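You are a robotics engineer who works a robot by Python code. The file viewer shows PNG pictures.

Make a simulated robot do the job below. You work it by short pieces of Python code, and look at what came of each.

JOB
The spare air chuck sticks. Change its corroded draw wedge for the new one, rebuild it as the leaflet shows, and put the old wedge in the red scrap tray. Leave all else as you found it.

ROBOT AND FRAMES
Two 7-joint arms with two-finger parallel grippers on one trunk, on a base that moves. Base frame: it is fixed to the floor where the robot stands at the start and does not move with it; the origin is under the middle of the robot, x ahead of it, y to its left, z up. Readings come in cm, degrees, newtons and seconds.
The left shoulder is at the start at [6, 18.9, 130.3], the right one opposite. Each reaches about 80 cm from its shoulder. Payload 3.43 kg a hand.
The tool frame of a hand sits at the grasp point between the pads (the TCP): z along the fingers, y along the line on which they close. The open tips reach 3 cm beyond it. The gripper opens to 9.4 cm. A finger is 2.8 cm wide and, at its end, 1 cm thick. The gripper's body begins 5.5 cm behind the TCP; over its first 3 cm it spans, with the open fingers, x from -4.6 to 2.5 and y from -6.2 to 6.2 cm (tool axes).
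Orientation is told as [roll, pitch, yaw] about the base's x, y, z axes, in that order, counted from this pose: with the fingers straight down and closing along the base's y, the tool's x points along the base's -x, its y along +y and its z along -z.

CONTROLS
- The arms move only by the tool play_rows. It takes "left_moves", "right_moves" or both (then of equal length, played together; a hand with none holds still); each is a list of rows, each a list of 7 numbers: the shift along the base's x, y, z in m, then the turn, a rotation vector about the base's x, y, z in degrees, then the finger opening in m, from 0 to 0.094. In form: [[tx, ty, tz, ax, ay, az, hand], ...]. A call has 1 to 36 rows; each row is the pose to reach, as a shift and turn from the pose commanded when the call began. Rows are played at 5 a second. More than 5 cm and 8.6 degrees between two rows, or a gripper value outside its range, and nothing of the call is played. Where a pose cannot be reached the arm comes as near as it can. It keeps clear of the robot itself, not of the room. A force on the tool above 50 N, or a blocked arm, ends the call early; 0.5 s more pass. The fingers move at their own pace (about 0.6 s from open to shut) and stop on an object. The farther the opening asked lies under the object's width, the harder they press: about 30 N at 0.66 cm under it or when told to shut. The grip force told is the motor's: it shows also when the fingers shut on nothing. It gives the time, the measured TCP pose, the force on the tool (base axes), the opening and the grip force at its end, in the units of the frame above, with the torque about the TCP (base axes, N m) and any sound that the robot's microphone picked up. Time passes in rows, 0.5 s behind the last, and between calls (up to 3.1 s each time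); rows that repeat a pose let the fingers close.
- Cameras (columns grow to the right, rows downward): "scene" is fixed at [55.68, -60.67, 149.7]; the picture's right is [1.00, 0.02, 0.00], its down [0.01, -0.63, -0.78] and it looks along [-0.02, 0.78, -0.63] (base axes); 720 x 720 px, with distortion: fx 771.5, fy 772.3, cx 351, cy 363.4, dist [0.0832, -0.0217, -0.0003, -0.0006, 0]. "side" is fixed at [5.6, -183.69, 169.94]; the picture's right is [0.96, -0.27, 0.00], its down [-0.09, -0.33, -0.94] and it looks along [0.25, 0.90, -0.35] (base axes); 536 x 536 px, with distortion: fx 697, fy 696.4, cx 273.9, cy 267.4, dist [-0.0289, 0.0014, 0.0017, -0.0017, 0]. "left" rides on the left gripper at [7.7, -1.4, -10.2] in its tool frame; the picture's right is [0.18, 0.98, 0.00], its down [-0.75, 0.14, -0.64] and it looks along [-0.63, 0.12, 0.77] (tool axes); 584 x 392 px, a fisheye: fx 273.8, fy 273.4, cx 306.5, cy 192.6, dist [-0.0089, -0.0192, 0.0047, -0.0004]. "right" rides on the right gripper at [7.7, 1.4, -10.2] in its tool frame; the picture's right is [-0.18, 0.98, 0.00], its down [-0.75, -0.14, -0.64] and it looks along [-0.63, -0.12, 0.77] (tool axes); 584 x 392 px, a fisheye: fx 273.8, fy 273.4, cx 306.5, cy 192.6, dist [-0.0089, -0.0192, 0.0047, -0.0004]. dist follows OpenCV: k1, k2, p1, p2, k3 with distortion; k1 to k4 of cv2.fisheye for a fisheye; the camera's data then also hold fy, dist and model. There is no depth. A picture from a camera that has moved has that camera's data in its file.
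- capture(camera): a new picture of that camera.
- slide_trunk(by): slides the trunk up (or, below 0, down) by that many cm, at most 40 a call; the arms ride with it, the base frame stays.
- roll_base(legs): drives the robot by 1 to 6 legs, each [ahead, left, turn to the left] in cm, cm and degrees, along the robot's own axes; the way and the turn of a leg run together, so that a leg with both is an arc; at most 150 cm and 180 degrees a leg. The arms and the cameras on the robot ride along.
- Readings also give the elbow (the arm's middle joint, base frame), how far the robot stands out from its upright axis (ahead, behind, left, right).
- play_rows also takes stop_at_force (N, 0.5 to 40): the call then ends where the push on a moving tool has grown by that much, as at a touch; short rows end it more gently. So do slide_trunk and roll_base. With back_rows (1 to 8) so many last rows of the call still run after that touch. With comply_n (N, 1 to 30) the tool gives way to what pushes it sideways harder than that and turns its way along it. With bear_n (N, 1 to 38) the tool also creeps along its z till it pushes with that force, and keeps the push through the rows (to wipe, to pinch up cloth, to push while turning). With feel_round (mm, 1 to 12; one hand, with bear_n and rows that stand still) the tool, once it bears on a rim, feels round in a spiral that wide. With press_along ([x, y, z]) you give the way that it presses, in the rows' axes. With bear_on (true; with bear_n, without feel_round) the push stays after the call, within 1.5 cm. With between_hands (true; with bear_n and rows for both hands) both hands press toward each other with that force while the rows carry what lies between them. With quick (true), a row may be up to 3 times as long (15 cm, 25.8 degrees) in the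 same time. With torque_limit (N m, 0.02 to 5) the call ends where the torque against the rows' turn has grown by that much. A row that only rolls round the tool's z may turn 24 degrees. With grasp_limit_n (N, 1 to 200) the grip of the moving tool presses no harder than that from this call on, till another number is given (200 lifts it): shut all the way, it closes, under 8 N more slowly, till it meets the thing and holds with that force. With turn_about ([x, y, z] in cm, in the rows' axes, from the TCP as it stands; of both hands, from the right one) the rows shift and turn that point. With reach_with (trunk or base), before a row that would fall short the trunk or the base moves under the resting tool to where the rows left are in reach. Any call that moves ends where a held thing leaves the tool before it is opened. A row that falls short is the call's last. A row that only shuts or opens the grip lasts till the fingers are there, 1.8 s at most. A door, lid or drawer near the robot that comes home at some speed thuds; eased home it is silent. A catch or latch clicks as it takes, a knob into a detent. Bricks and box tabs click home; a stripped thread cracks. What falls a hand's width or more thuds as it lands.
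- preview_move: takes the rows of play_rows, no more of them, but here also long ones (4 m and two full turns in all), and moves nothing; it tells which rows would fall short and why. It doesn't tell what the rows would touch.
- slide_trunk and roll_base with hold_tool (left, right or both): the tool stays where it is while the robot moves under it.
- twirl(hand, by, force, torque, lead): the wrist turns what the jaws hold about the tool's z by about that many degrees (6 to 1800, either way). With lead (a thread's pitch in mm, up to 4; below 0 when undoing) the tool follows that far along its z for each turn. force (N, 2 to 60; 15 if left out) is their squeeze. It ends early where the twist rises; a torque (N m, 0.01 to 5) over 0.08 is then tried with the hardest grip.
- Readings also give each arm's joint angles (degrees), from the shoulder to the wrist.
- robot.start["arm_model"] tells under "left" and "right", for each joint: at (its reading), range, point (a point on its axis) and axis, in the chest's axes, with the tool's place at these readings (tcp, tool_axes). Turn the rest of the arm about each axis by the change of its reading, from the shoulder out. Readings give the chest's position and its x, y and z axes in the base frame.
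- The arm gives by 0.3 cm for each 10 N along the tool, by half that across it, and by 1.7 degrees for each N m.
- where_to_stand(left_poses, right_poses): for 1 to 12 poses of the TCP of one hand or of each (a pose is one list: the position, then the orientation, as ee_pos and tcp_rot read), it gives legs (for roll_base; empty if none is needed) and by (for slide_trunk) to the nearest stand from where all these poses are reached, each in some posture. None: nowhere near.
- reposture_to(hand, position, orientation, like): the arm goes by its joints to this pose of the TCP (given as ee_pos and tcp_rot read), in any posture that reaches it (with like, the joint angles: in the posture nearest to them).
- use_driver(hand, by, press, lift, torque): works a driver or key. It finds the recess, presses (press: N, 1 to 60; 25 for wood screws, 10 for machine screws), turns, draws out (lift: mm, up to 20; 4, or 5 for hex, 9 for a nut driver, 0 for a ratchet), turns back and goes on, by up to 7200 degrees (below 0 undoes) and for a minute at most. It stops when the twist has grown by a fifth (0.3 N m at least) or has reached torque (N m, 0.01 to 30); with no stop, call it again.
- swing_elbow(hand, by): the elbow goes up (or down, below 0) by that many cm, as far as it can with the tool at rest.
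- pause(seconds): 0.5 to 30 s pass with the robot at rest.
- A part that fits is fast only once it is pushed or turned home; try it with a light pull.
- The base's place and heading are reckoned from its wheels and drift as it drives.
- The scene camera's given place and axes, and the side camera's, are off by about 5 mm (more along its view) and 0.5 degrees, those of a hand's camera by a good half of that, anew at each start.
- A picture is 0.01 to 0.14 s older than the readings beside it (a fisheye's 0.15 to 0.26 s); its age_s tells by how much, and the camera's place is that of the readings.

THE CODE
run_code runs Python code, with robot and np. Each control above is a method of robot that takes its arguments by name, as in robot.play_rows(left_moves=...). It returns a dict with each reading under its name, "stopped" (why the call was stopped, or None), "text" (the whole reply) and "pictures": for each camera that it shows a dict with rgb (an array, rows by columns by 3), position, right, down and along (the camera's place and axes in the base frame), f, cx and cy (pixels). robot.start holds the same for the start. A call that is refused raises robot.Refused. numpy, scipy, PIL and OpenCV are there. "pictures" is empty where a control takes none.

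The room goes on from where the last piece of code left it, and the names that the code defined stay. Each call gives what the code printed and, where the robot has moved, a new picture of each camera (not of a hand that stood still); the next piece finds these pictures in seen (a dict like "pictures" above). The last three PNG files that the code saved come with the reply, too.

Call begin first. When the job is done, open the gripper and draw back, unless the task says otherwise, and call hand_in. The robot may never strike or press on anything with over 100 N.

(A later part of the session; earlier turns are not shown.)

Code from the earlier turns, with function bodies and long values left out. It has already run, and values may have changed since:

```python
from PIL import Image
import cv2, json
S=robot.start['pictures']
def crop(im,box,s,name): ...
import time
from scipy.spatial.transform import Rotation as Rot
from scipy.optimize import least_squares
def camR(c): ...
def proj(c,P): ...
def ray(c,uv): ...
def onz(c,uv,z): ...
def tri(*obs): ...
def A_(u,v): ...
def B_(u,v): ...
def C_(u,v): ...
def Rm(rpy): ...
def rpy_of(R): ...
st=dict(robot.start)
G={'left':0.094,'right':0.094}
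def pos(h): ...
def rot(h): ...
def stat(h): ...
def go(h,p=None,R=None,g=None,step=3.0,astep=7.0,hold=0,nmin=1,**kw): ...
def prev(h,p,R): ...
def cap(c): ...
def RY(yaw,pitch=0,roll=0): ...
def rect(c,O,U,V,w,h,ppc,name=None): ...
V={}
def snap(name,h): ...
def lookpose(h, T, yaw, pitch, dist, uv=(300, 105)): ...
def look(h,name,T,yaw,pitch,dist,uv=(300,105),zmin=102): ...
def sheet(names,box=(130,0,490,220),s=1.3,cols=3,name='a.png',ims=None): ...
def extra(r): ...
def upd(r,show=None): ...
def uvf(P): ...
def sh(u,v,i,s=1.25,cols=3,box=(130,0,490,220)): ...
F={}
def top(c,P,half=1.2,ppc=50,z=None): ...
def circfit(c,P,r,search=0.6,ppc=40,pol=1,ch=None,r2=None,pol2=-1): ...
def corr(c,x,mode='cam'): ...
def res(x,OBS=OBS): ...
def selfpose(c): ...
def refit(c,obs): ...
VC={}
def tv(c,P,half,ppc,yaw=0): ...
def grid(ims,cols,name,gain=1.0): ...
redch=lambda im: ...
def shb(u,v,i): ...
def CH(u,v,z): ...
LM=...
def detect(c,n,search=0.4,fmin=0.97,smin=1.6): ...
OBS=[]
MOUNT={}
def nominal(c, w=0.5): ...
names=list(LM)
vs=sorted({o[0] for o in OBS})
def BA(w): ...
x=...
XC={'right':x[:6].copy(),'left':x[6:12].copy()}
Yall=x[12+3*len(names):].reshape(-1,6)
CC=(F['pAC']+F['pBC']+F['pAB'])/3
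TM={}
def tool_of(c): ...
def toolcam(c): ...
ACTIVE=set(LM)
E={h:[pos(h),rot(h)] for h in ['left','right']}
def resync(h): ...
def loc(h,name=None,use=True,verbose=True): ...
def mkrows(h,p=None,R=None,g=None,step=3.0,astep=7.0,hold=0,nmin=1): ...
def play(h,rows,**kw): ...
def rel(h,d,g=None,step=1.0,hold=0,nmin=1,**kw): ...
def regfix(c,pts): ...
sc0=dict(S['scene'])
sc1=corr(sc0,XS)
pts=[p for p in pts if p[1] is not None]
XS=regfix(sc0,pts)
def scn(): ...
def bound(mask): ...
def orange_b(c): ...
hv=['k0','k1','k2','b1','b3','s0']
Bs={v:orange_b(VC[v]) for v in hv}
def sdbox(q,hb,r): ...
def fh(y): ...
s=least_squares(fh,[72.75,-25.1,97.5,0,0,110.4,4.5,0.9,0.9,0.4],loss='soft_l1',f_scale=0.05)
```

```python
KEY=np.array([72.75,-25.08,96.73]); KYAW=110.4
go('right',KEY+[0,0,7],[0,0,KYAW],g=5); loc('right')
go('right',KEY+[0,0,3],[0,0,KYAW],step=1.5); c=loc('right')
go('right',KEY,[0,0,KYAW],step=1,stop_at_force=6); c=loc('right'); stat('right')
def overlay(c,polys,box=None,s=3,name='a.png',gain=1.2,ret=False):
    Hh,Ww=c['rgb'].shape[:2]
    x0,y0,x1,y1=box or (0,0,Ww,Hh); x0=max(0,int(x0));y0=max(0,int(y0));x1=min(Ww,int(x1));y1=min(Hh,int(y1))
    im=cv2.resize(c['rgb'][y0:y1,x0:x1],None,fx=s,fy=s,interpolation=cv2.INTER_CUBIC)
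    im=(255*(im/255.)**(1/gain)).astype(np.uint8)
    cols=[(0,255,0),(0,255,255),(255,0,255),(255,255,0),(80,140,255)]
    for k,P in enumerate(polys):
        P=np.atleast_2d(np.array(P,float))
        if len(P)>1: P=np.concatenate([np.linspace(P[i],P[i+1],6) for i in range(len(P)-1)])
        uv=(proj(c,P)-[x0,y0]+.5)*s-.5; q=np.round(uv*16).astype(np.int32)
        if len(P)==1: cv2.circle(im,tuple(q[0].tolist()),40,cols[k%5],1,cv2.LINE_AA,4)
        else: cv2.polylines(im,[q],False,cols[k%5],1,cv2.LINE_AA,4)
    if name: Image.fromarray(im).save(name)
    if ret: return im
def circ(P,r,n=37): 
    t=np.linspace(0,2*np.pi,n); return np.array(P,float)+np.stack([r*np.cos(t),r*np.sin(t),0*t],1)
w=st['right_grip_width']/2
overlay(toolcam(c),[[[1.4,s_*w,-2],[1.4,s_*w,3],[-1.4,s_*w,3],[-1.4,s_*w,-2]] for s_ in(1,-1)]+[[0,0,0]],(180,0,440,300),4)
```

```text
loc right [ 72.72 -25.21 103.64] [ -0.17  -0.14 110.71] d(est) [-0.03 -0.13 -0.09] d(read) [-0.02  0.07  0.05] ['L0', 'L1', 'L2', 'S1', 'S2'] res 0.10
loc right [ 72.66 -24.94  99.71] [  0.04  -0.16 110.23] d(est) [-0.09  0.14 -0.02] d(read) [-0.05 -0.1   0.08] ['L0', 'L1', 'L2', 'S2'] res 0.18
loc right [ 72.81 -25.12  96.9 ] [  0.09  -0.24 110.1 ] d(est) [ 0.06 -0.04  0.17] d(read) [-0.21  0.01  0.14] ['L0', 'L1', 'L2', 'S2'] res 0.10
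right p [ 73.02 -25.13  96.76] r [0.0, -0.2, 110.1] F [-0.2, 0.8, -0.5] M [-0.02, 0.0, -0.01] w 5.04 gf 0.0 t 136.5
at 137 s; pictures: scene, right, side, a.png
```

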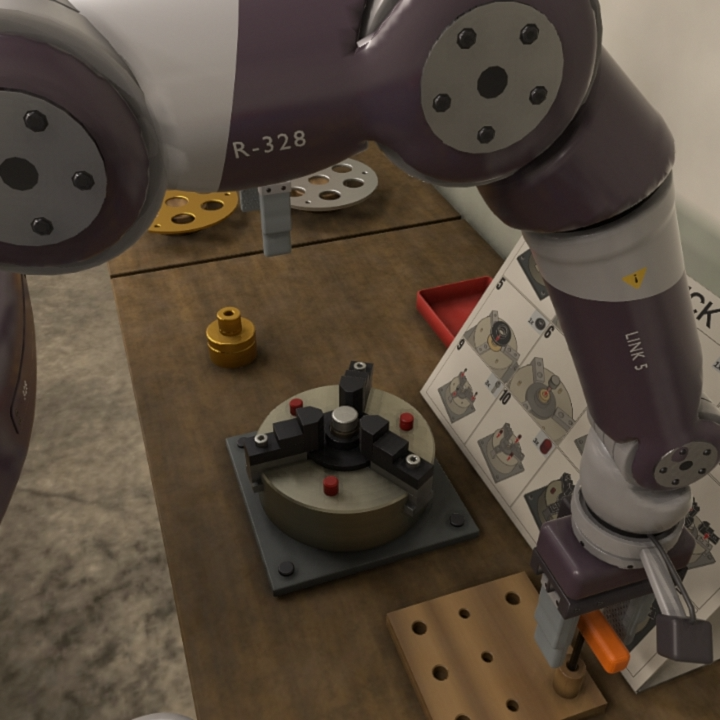

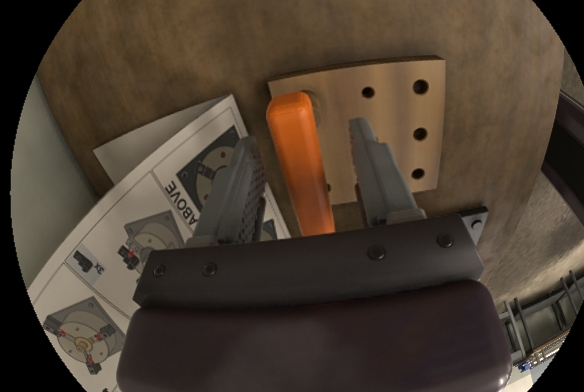

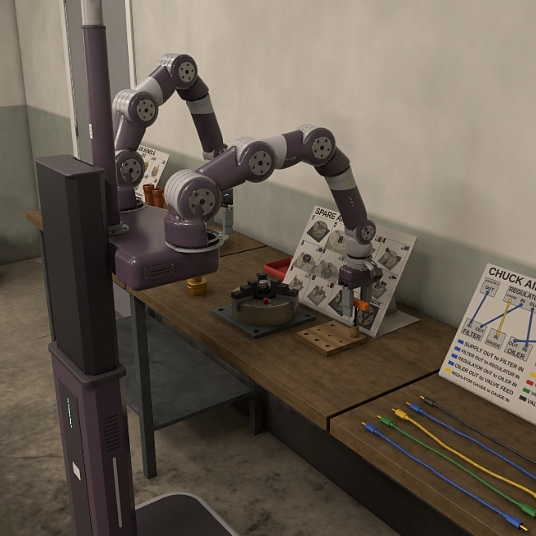

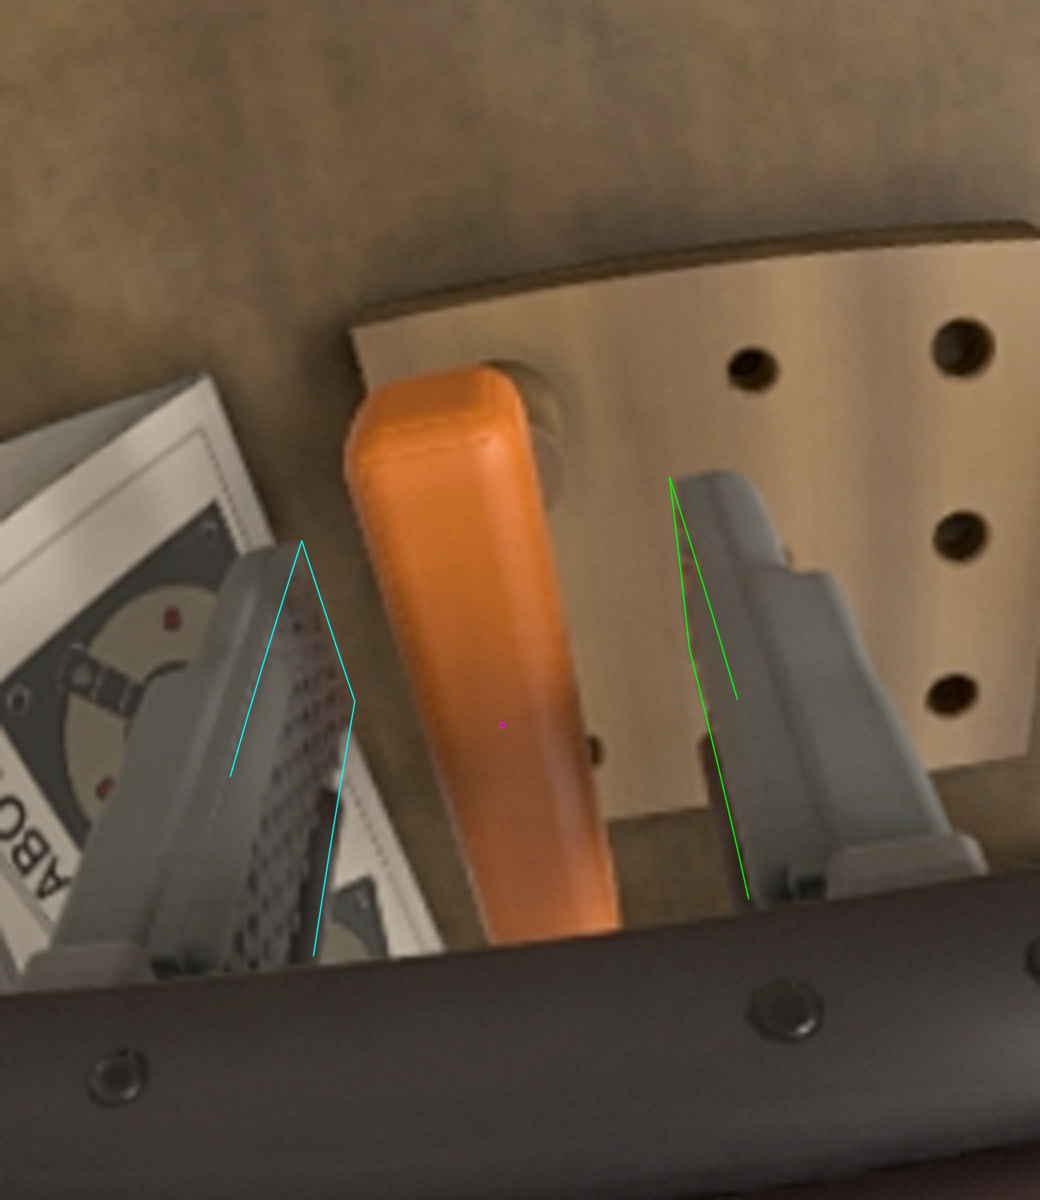

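```python
def grip(h,w,n=2,**kw):
    r=play(h,[[0,0,0,0,0,0,w/100]]*n,**kw); return r
grip('right',0,3); stat('right'); c=loc('right','kg'); KG=E['right'][0].copy()
rel('right',[0,0,3],step=0.6,stop_at_force=12); stat('right')
rel('right',[0,0,9],step=2); stat('right')
go('right',[60.2,-12,113],[0,0,KYAW]); loc('right','kh')
go('left',[50,8,108],[0,-25,-50]); print(st['left_joint angles']); c=loc('left','kl')
p,R=E['right']
overlay(c,[[p+R@[0,0,9],p+R@[0,0,13]],p+R@[0,0,11]],None,2,'a.png')
c=scn(); overlay(c,[[p+R@[0,0,9],p+R@[0,0,13]],p+R@[0,0,11]],(300,350,560,600),4,'b.png')
```

```text
right p [ 72.99 -25.08  96.78] r [-0.4, 0.2, 110.3] F [0.2, 0.8, -1.2] M [0.02, 0.01, 0.02] w 2.15 gf 30.0 t 137.5
loc right [ 72.86 -25.11  96.82] [ -0.29   0.21 110.25] d(est) [ 0.05  0.01 -0.08] d(read) [-0.13 -0.03  0.04] ['L0', 'L1', 'L2', 'S0', 'S1', 'S2'] res 0.12
right p [ 72.92 -24.96  99.63] r [-0.3, 0.3, 110.3] F [-0.2, -0.2, -0.6] M [0.01, 0.01, 0.03] w 2.15 gf 30.0 t 139.1
right p [ 72.89 -25.   108.72] r [-0.4, 0.3, 110.3] F [0.6, -0.3, -0.5] M [0.0, 0.01, -0.01] w 2.15 gf 30.6 t 140.5
loc right [ 60.23 -11.86 112.85] [  0.29  -0.11 110.49] d(est) [ 0.03  0.14 -0.15] d(read) [-0.04 -0.04  0.19] ['K', 'S0', 'pAB', 'pAC', 'sA'] res 0.30
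[4.9, 6.2, 65.1, 83.8, 55.1, 30.3, -125.6]
loc left [ 49.88   8.11 107.74] [ -0.27 -25.23 -49.94] d(est) [-0.12  0.11 -0.26] d(read) [-0.02  0.14  0.02] ['knob', 'pAB', 'pBC', 'sA', 'sB'] res 0.09
at 145 s; pictures: scene, right, left, side, a.png, b.png
```

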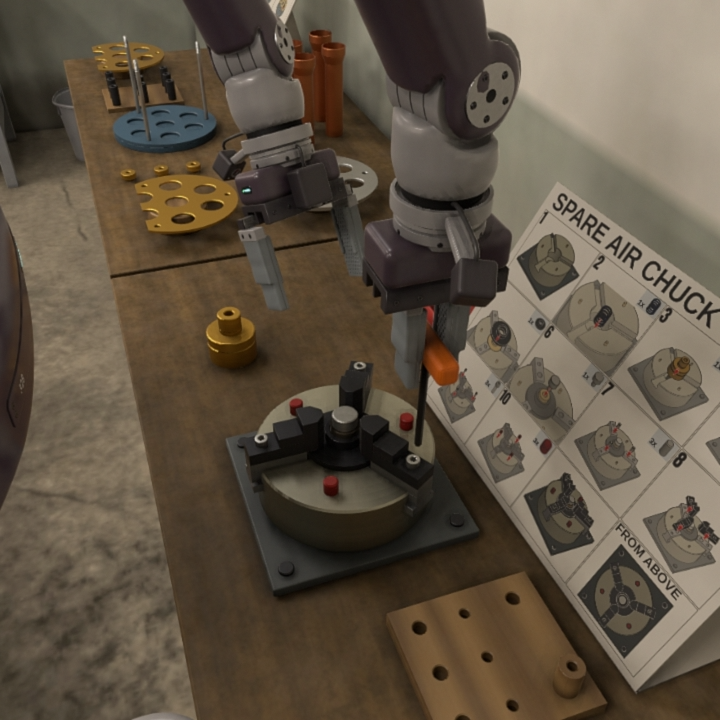

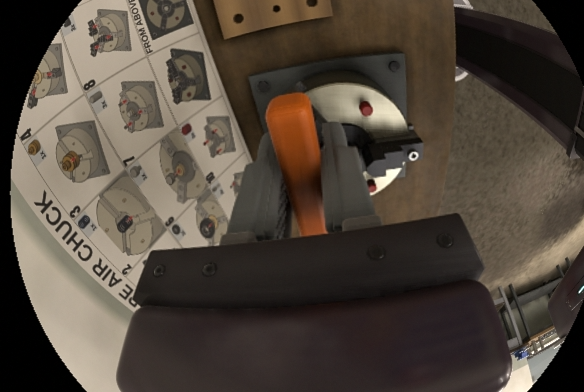

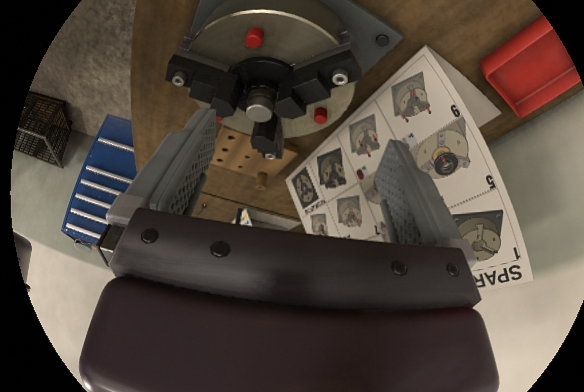

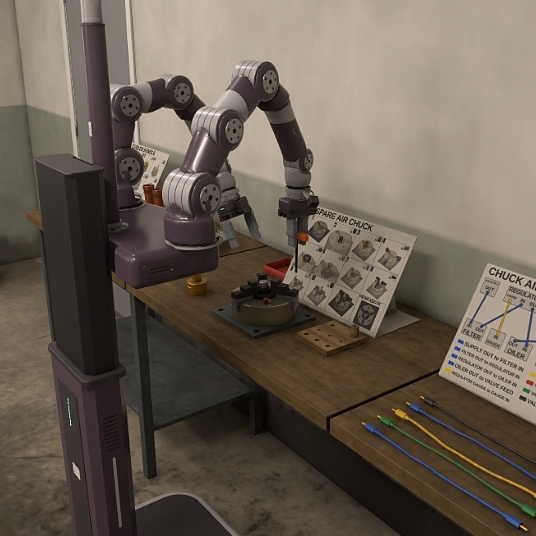

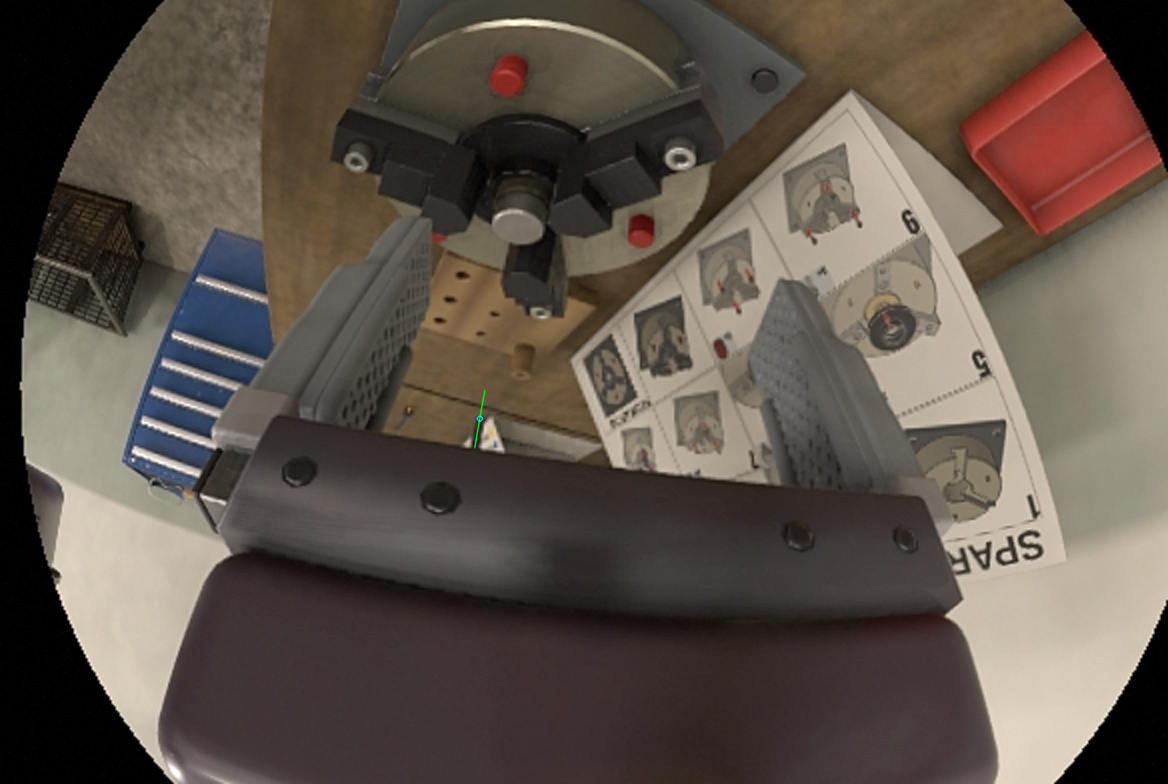

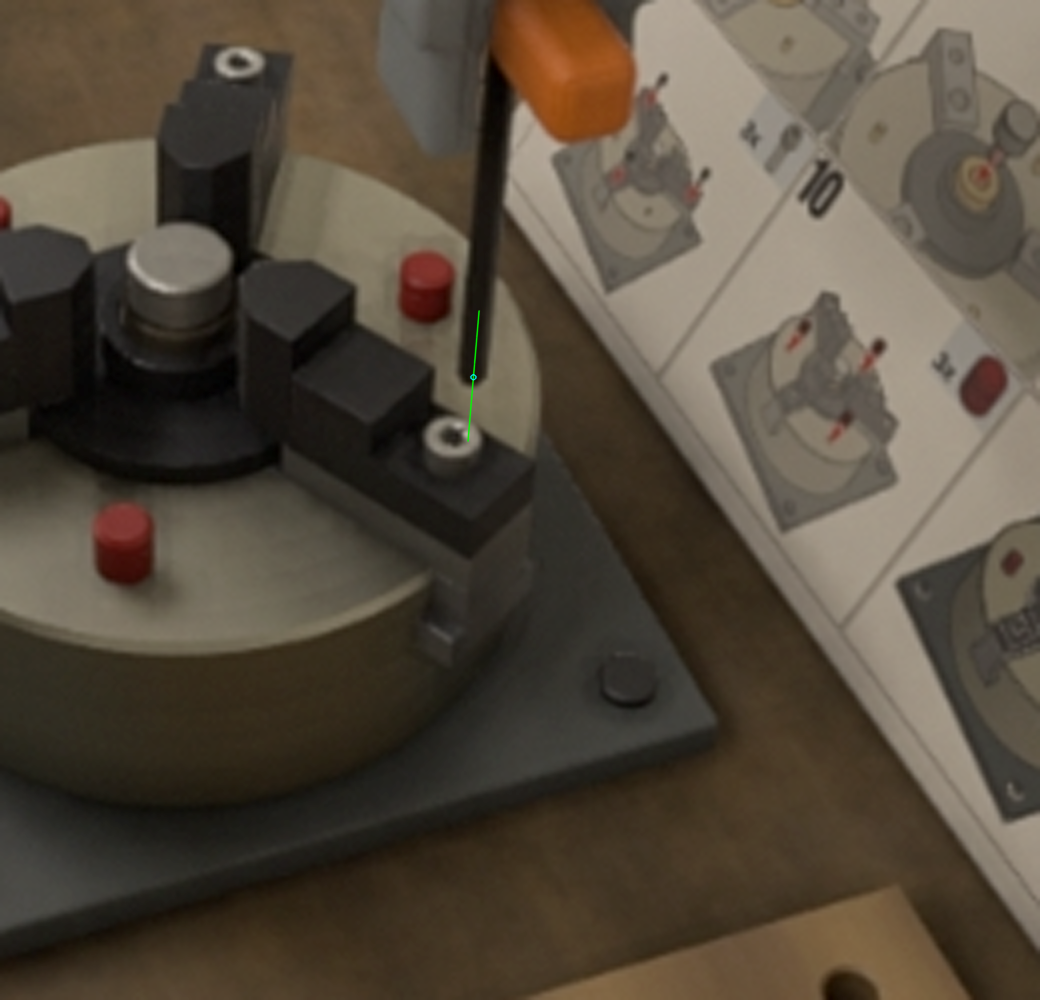

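```python
TIP=np.array([0,0,11.0])
def boxat(c,P,h): 
    uv=proj(c,P)[0]; Hh,Ww=c['rgb'].shape[:2]; x=int(np.clip(uv[0],h,Ww-h));y=int(np.clip(uv[1],h,Hh-h)); return (x-h,y-h,x+h,y+h)
ims=[]; TO=[]
for yaw in [110.4,20.4]:
    go('right',F['sC']+[0,0,13],[0,0,yaw]); loc('right'); p,R=E['right']; t=p+R@TIP
    for c in [scn(),loc('left',verbose=False)]:
        hs=30
        ims.append(overlay(c,[t,circ(F['sC'],0.66)],boxat(c,t,hs),10,None,1.5,True)); TO.append((c,p,R,boxat(c,t,hs)))
grid(ims,2,'a.png'); print(st['right_joint angles'])
```

```text
loc right [ 60.13  -7.4  108.44] [  0.02   0.34 110.47] d(est) [-0.09  0.07 -0.01] d(read) [0.02 0.19 0.1 ] ['pAB', 'pAC', 'sA'] res 0.15
loc right [ 60.33  -7.53 108.63] [-0.12 -0.23 20.49] d(est) [ 0.11 -0.06  0.18] d(read) [0.1  0.14 0.2 ] ['K', 'L0', 'L1', 'L2', 'S0', 'S1', 'S2', 'knob', 'pBC', 'sB', 'sC'] res 0.14
[-19.7, 41.2, 10.7, 98.5, -0.4, 29.4, 20.6]
at 150 s; pictures: scene, right, side, a.png
```

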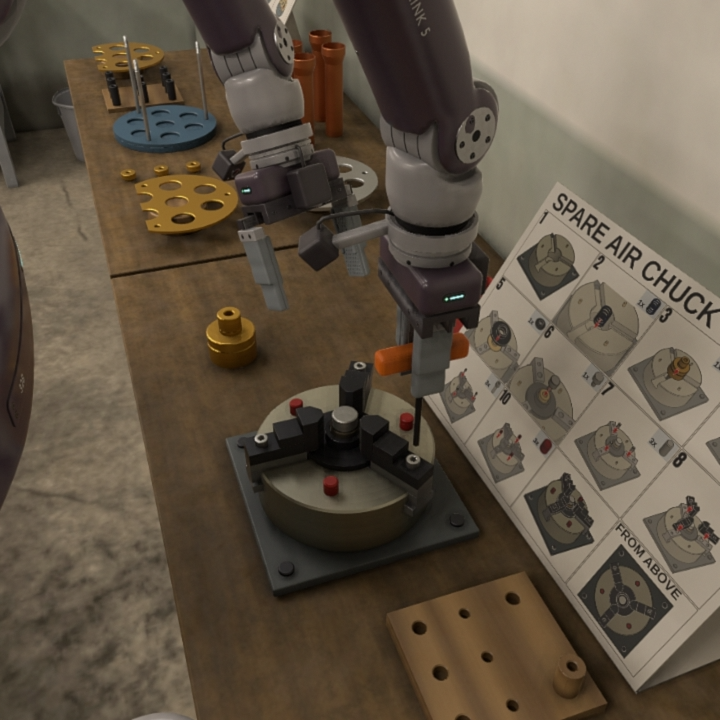

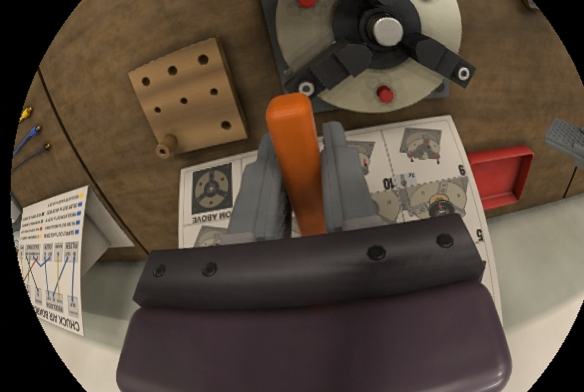

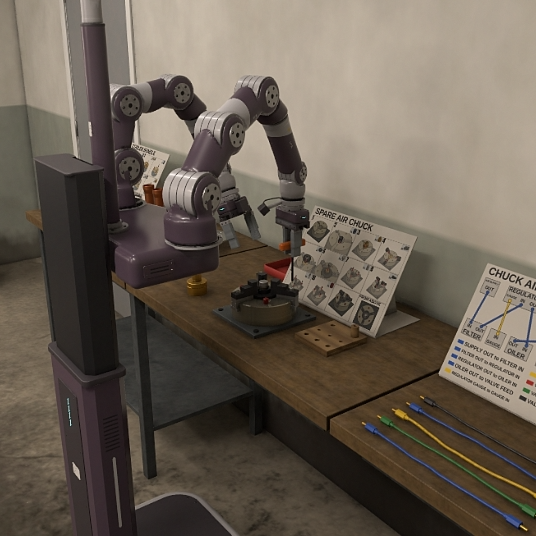

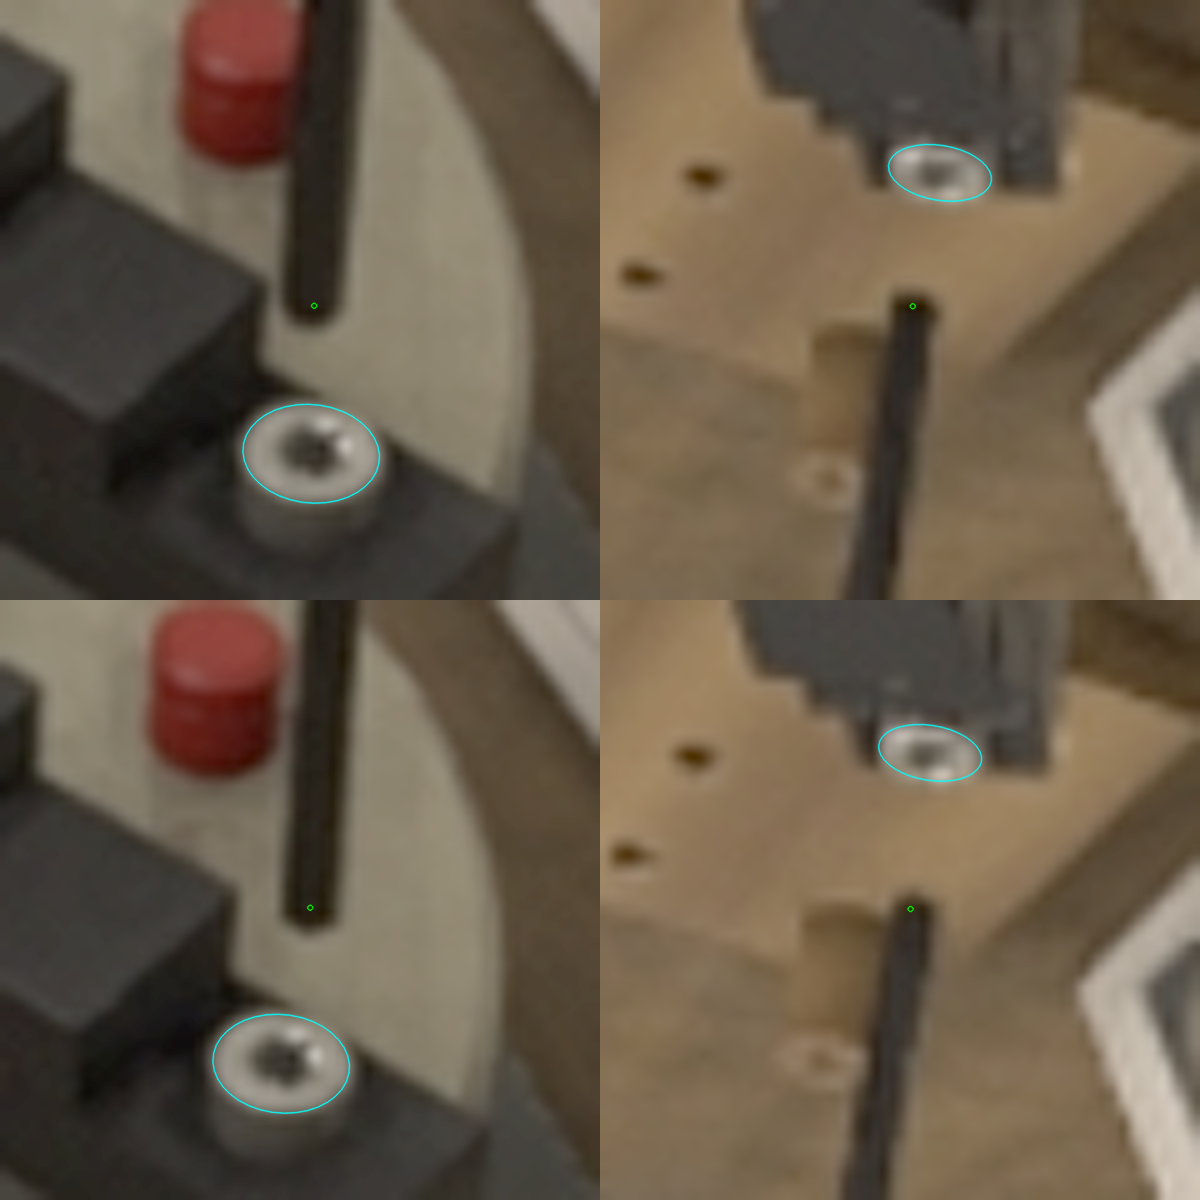

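```python
def aim(h,target,yaw,tip=None,iters=3,tol=0.07,**kw):
    tip=np.zeros(3) if tip is None else np.array(tip)
    R=RY(yaw); target=np.array(target,float)
    go(h,target-R@tip,R,**kw)
    for i in range(iters):
        c=loc(h,verbose=False); p,Rr=E[h]; e=target-(p+Rr@tip)
        print('  aim err',e,'tilt',rpy_of(Rr),'n',c['n'])
        if np.hypot(e[0],e[1])<tol or i==iters-1 or c['n']<2: break
        rel(h,[e[0],e[1],0])
    return c
aim('right',F['sC']+[0,0,0.55],20.4,TIP,step=1)
r=upd(robot.use_driver(hand='right',by=-720,press=10,lift=5)); print(r['text']); resync('right')
def tipview(n,name='a.png'):
    ims=[]
    for c in [scn(),loc('left',verbose=False)]:
        ims.append(overlay(c,[circ(F[n],0.66),circ(F[n]+[0,0,1],0.66)],boxat(c,F[n]+[0,0,0.5],30),10,None,1.5,True))
    grid(ims,2,name)
tipview('sC')
```

```text
aim err [ 0.01  0.17 -0.13] tilt [-0.22 -0.08 20.58] n 10
  aim err [-0.04 -0.01 -0.04] tilt [-0.27 -0.14 20.55] n 10
  > turned: -131.0
clock: 217.6
left_ee_pos: [49.9, 7.97, 107.72]
left_tcp_rot: [-0.2, -25.1, -49.9]
left_force: [0.2, 0.2, 0.1]
left_moment: [0.0, 0.03, 0.02]
left_grip_width: 9.39
left_grip_force: 0.1
left_joint angles: [4.9, 6.1, 65.1, 83.9, 55.1, 30.2, -125.6]
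left_elbow: [31.31, 8.34, 149.55]
right_ee_pos: [60.14, -7.61, 106.82]
right_tcp_rot: [-0.6, 0.8, 179.5]
right_force: [-0.2, 0.7, -0.9]
right_moment: [-0.02, 0.01, -0.02]
right_grip_width: 2.15
right_grip_force: 30.2
right_joint angles: [-19.9, 38.6, 20.1, 93.3, -0.1, 26.8, -138.6]
right_elbow: [47.62, -18.13, 149.65]
trunk travel left (down, up): [-89.1, 9.9]
robot x, y, heading: [16.07, -19.46, 21.1]
stands out: [54.3, 26.3, 27.6, 27.2]
chest position: [16.46, -19.26, 131.86]
chest axes: [[0.9333, 0.3591, -0.0017], [-0.3591, 0.9333, -0.0005], [0.0015, 0.001, 1.0]]
turned: -131.0
at 218 s; pictures: scene, right, side, a.png
```

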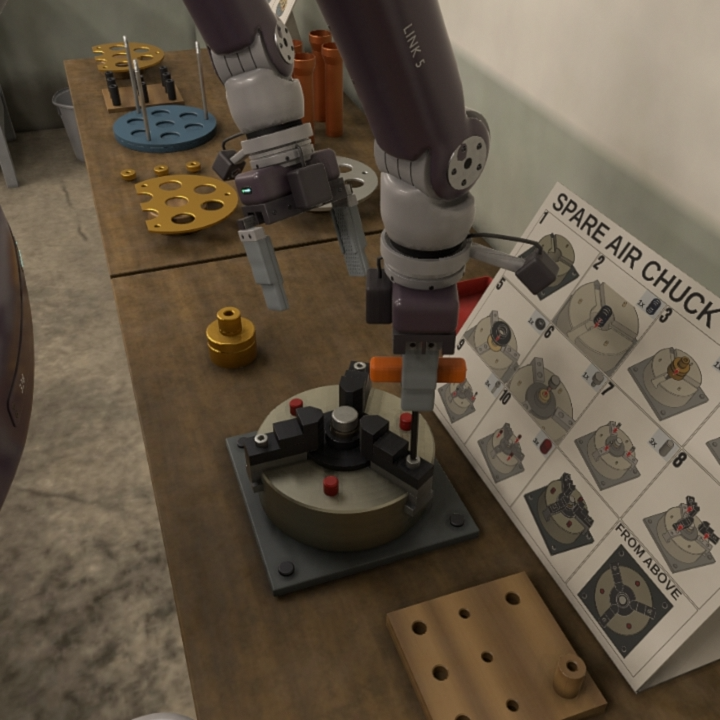

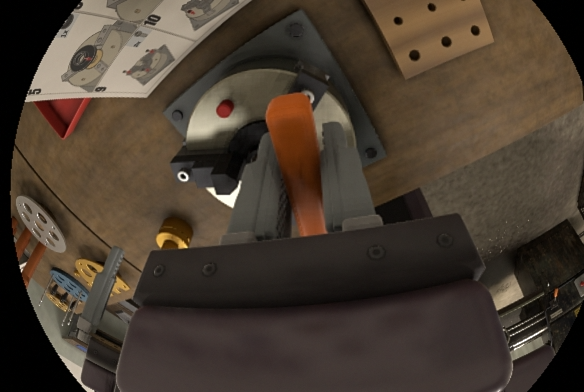

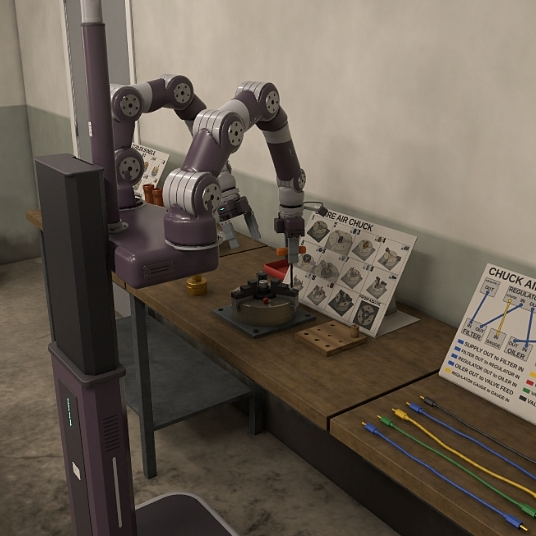

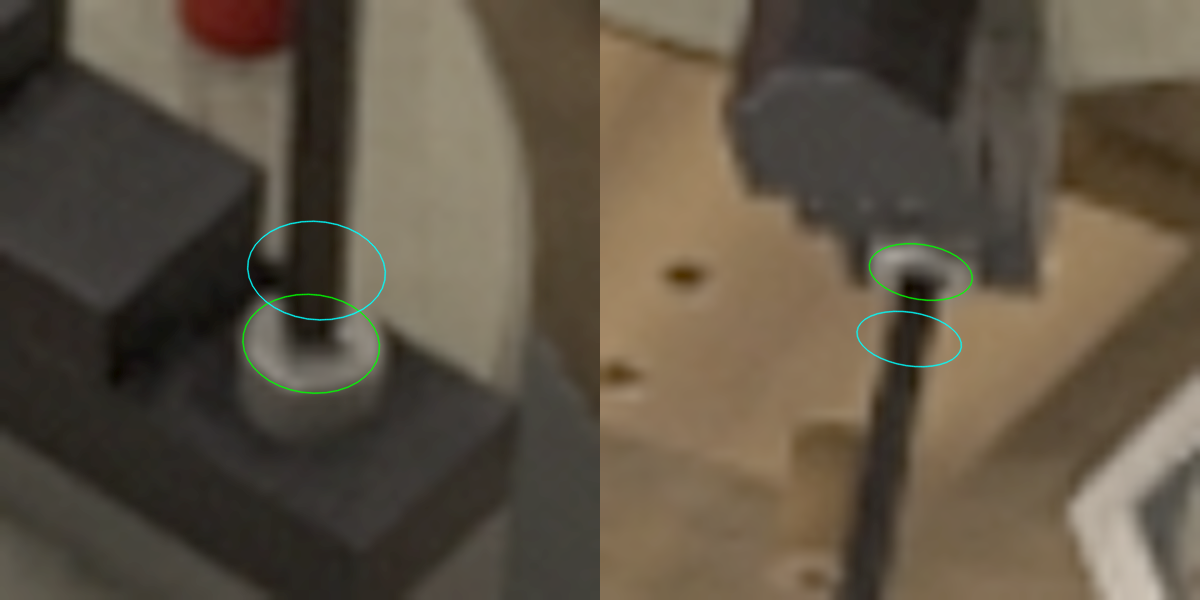

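```python
t0=time.time()
rel('right',[0,0,0.8]); 
aim('right',F['sC']+[0,0,0.6],20.4,TIP,step=1)
r=upd(robot.use_driver(hand='right',by=-1800,press=10,lift=5)); stat('right'); print(st['right_joint angles']); resync('right')
print(time.time()-t0)
tipview('sC')
```

```text
aim err [ 0.21 -0.02  0.1 ] tilt [-0.46 -0.01 21.79] n 10
  aim err [0.07 0.01 0.06] tilt [-0.07  0.06 20.67] n 10
  > turned: -847.0
right p [ 59.99  -7.64 107.04] r [0.3, -0.3, 169.3] F [0.2, 0.4, 0.0] M [0.02, -0.01, -0.01] w 2.15 gf 30.1 t 278.0
[-19.7, 34.2, 29.2, 85.8, 0.2, 31.1, -128.8]
91.48932409286499
at 278 s; pictures: scene, right, side, a.png
```

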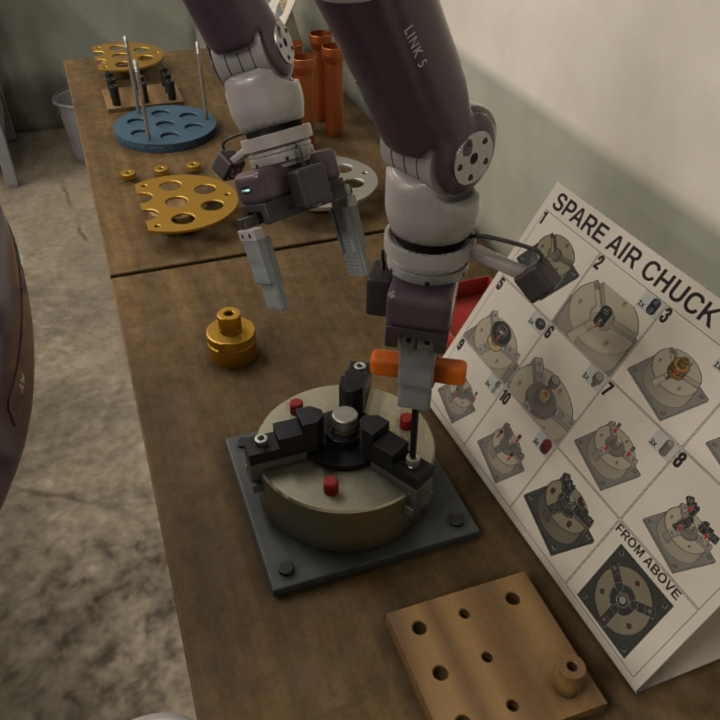

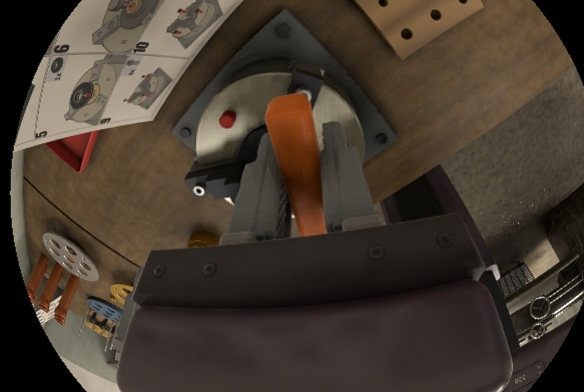

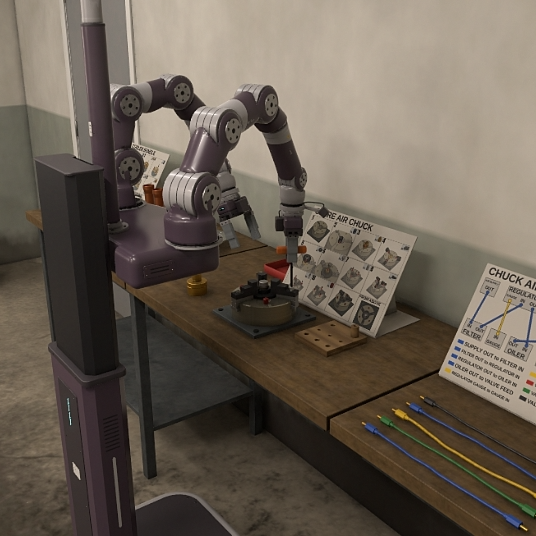

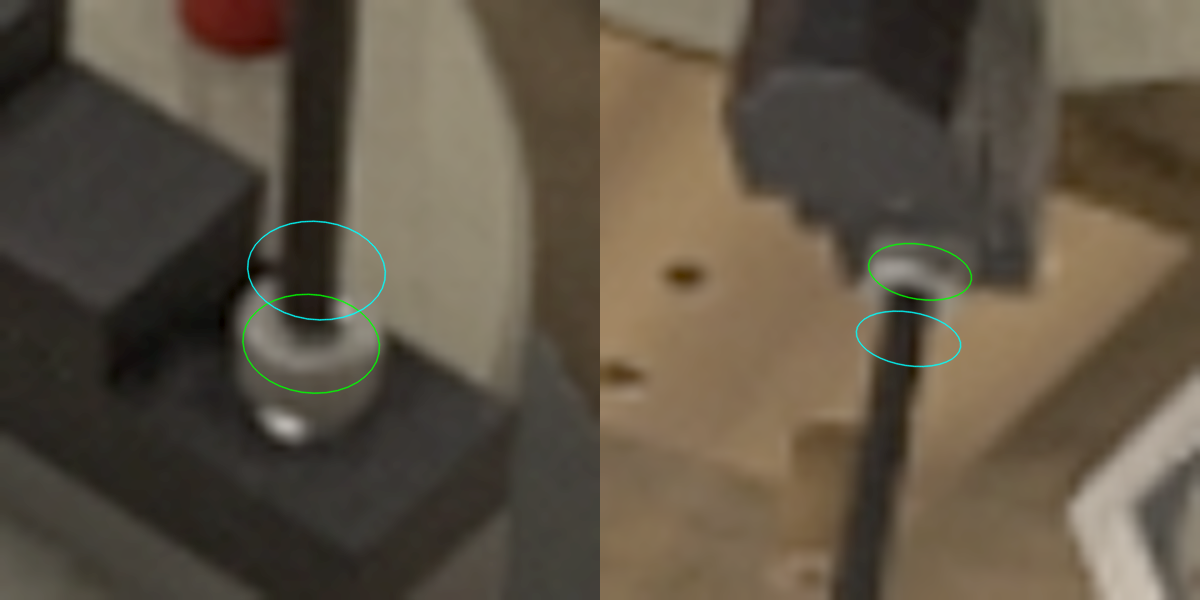

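```python
ACTIVE-= {'sA','sB','sC'}
S0={n:F[n].copy() for n in ['sA','sB','sC']}
def headpos(n,cams,z0=None):
    P=F[n].copy()
    if z0: P[2]=z0
    o=[]
    for c in cams:
        Q,s,f=circfit(c,P,0.64,search=0.7,r2=0.28)
        if f>0.85: o.append((c,proj(c,Q)[0]))
    def f_(y): return np.concatenate([(proj(c,y)[0]-uv)/0.3 for c,uv in o]+[(y[:2]-S0[n][:2])/0.08,[(y[2]-P[2])/2]])
    s=least_squares(f_,P); print('head',n,s.x,'d',s.x-S0[n],len(o),'res',np.abs(s.fun).max().round(1)); return s.x
rel('right',[0,0,2.5],step=1); stat('right')
go('right',F['sC']+[0,0,14],[0,0,20.4]); c1=loc('right')
F['sC']=headpos('sC',[scn(),loc('left',verbose=False),c1],95.8)
tipview('sC','b.png')
aim('right',F['sC']+[0,0,0.55],20.4,TIP,step=1)
r=upd(robot.use_driver(hand='right',by=-1800,press=10,lift=5)); stat('right'); resync('right')
rel('right',[0,0,2.5],step=1)
go('right',F['sC']+[0,0,14],[0,0,20.4]); c1=loc('right')
F['sC']=headpos('sC',[scn(),loc('left',verbose=False),c1],F['sC'][2]+0.2)
tipview('sC')
```

```text
right p [ 60.18  -7.62 109.52] r [0.2, -0.3, 169.3] F [0.0, 0.8, -1.0] M [-0.01, -0.04, -0.01] w 2.15 gf 29.5 t 279.0
loc right [ 60.41  -7.37 109.44] [ 0.    0.15 20.49] d(est) [ 0.19  0.1  -0.01] d(read) [-0.07 -0.02  0.07] ['K', 'L0', 'L1', 'L2', 'S0', 'S1', 'S2', 'knob', 'pBC'] res 0.10
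head sC [60.2  -7.51 95.78] d [-0.02 -0.05  0.33] 3 res 0.6
  aim err [ 0.03  0.04 -0.13] tilt [-0.19 -0.32 20.02] n 9
STOPPED: the bit has found no recess
  > turned: 0.0
  > stopped: the bit has found no recess
right p [ 60.43  -7.57 106.75] r [0.5, -0.6, 40.2] F [-0.2, -0.3, 0.2] M [-0.01, -0.02, 0.01] w 2.15 gf 30.4 t 347.7
loc right [ 60.1   -7.68 109.81] [ 0.2   0.25 20.64] d(est) [-0.09 -0.16  0.03] d(read) [-0.2  -0.02 -0.01] ['knob', 'pBC'] res 1.14
head sC [60.08 -7.56 95.8 ] d [-0.14 -0.09  0.34] 3 res 6.2
at 350 s; pictures: scene, right, side, b.png, a.png
```

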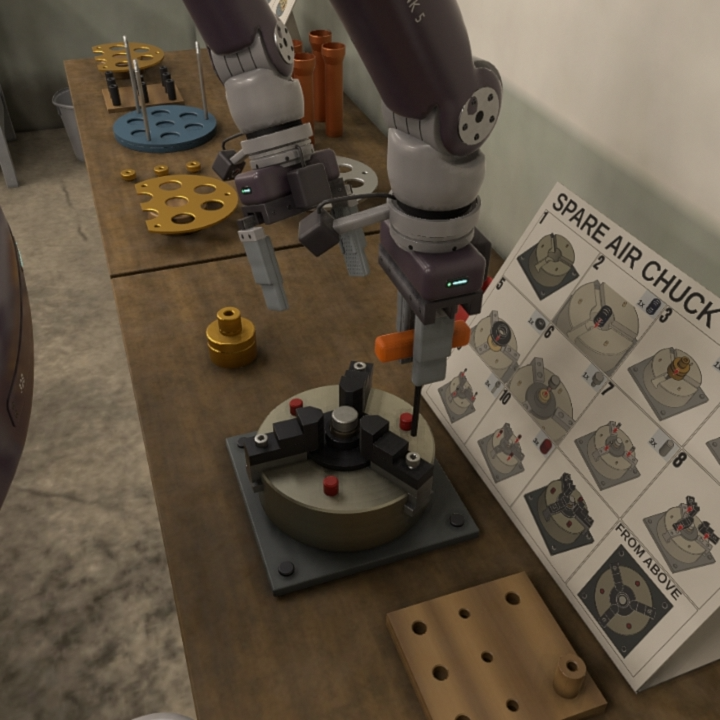

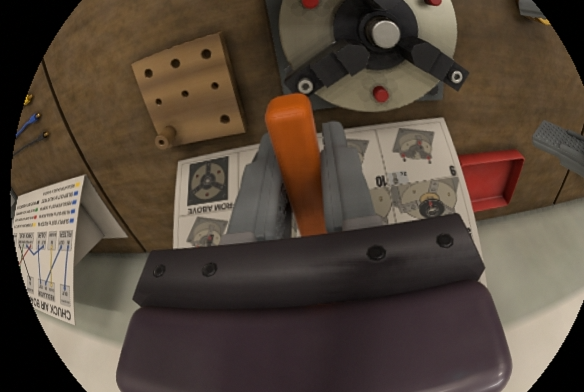

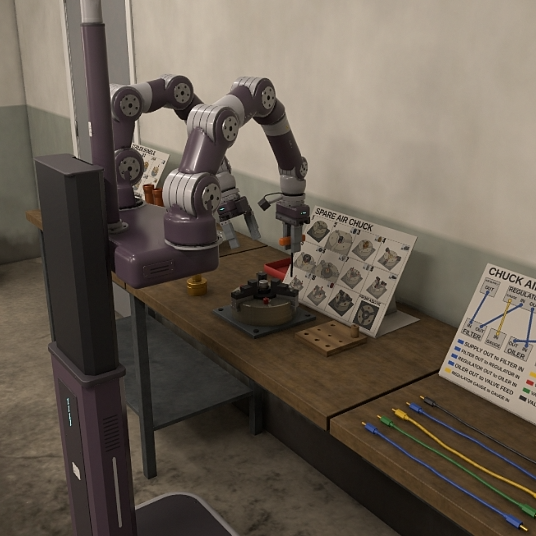

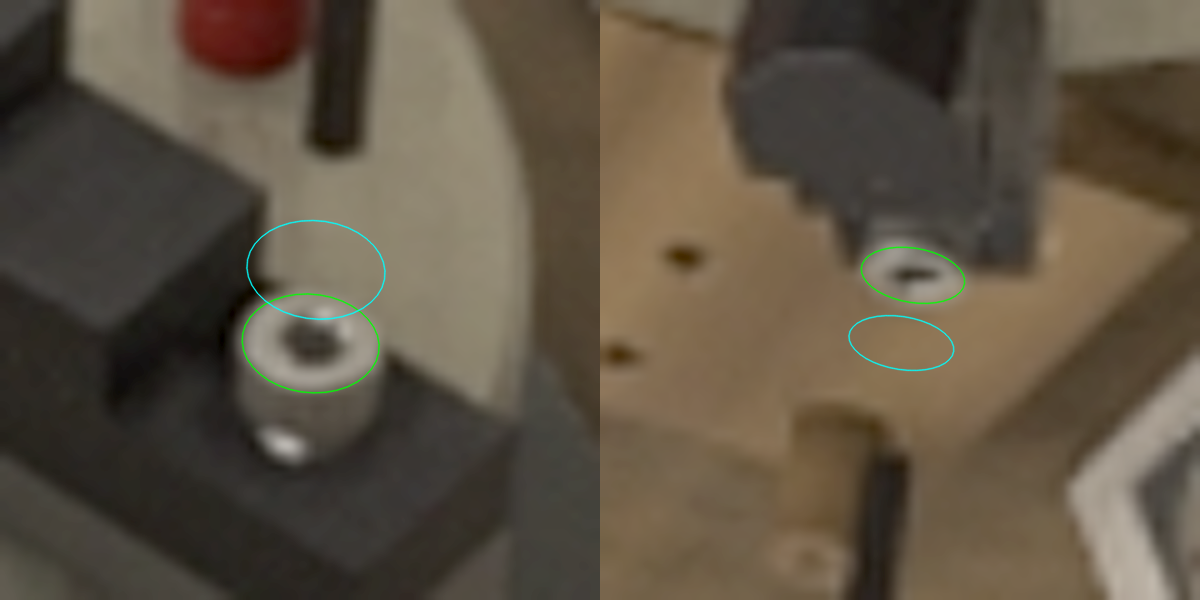

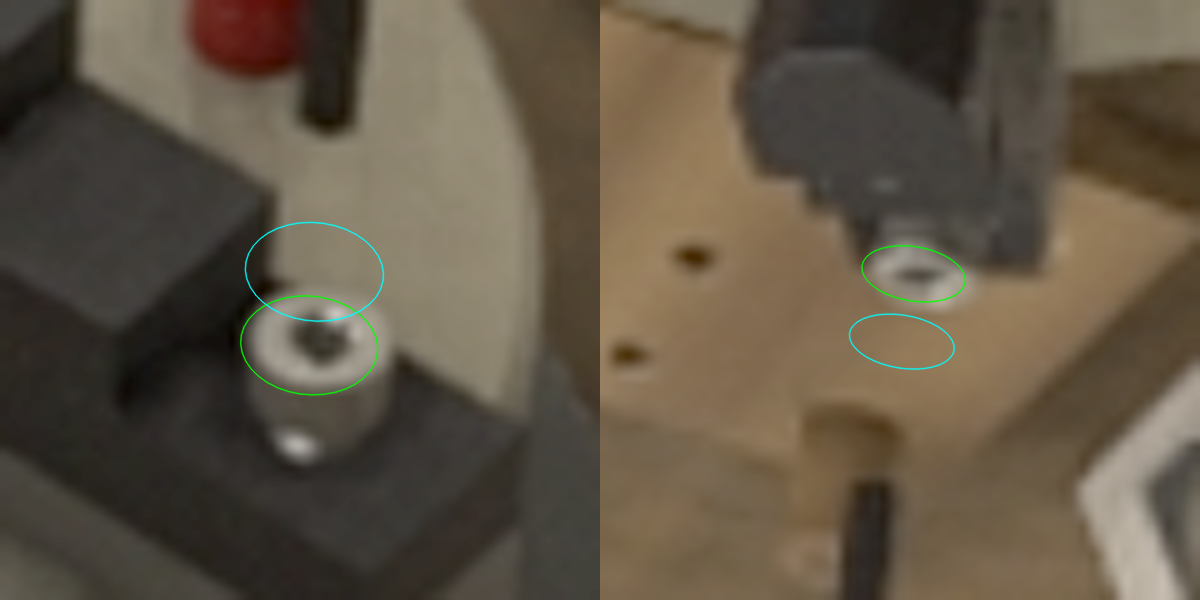

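```python
_loc=loc
def loc(h,name=None,use=True,verbose=True,settle=True):
    if settle: upd(robot.pause(seconds=0.5))
    return _loc(h,name,use,verbose)
c1=loc('right')
F['sC']=headpos('sC',[scn(),loc('left',verbose=False,settle=False),c1],95.8)
aim('right',F['sC']+[0,0,0.3],20.4,TIP,step=1,tol=0.05,iters=4)
def tipz(h='right'):
    return pos(h)+rot(h)@TIP
rel('right',[0,0,-1.0],step=0.1,stop_at_force=3); stat('right'); print('tip',tipz())
tipview('sC')
```

```text
loc right [ 60.28  -7.62 109.9 ] [ 0.22  0.19 20.66] d(est) [0.18 0.06 0.09] d(read) [-0.03  0.02  0.1 ] ['K', 'L0', 'L1', 'L2', 'S0', 'S1', 'S2', 'knob', 'pBC'] res 0.09
head sC [60.18 -7.52 95.84] d [-0.04 -0.05  0.39] 3 res 0.8
  aim err [-0.05  0.   -0.09] tilt [ 0.17 -0.27 20.24] n 9
  aim err [ 0.05  0.01 -0.03] tilt [ 0.08 -0.24 20.25] n 9
STOPPED: stopped in row 6 (right hand): the force on the tool changed by as much as was asked; the commanded pose now lies on the row's line, as far along as the tool got
  > stopped in row 6 (right hand): the force on the tool changed by as much as was asked; the commanded pose now lies on the row's line, as far along as the tool got
right p [ 60.18  -7.59 106.82] r [0.2, -0.2, 20.3] F [-0.1, 0.3, -1.1] M [0.01, -0.02, -0.01] w 2.15 gf 29.5 t 354.2
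tip [60.2  -7.54 95.82]
at 355 s; pictures: scene, right, side, a.png
```

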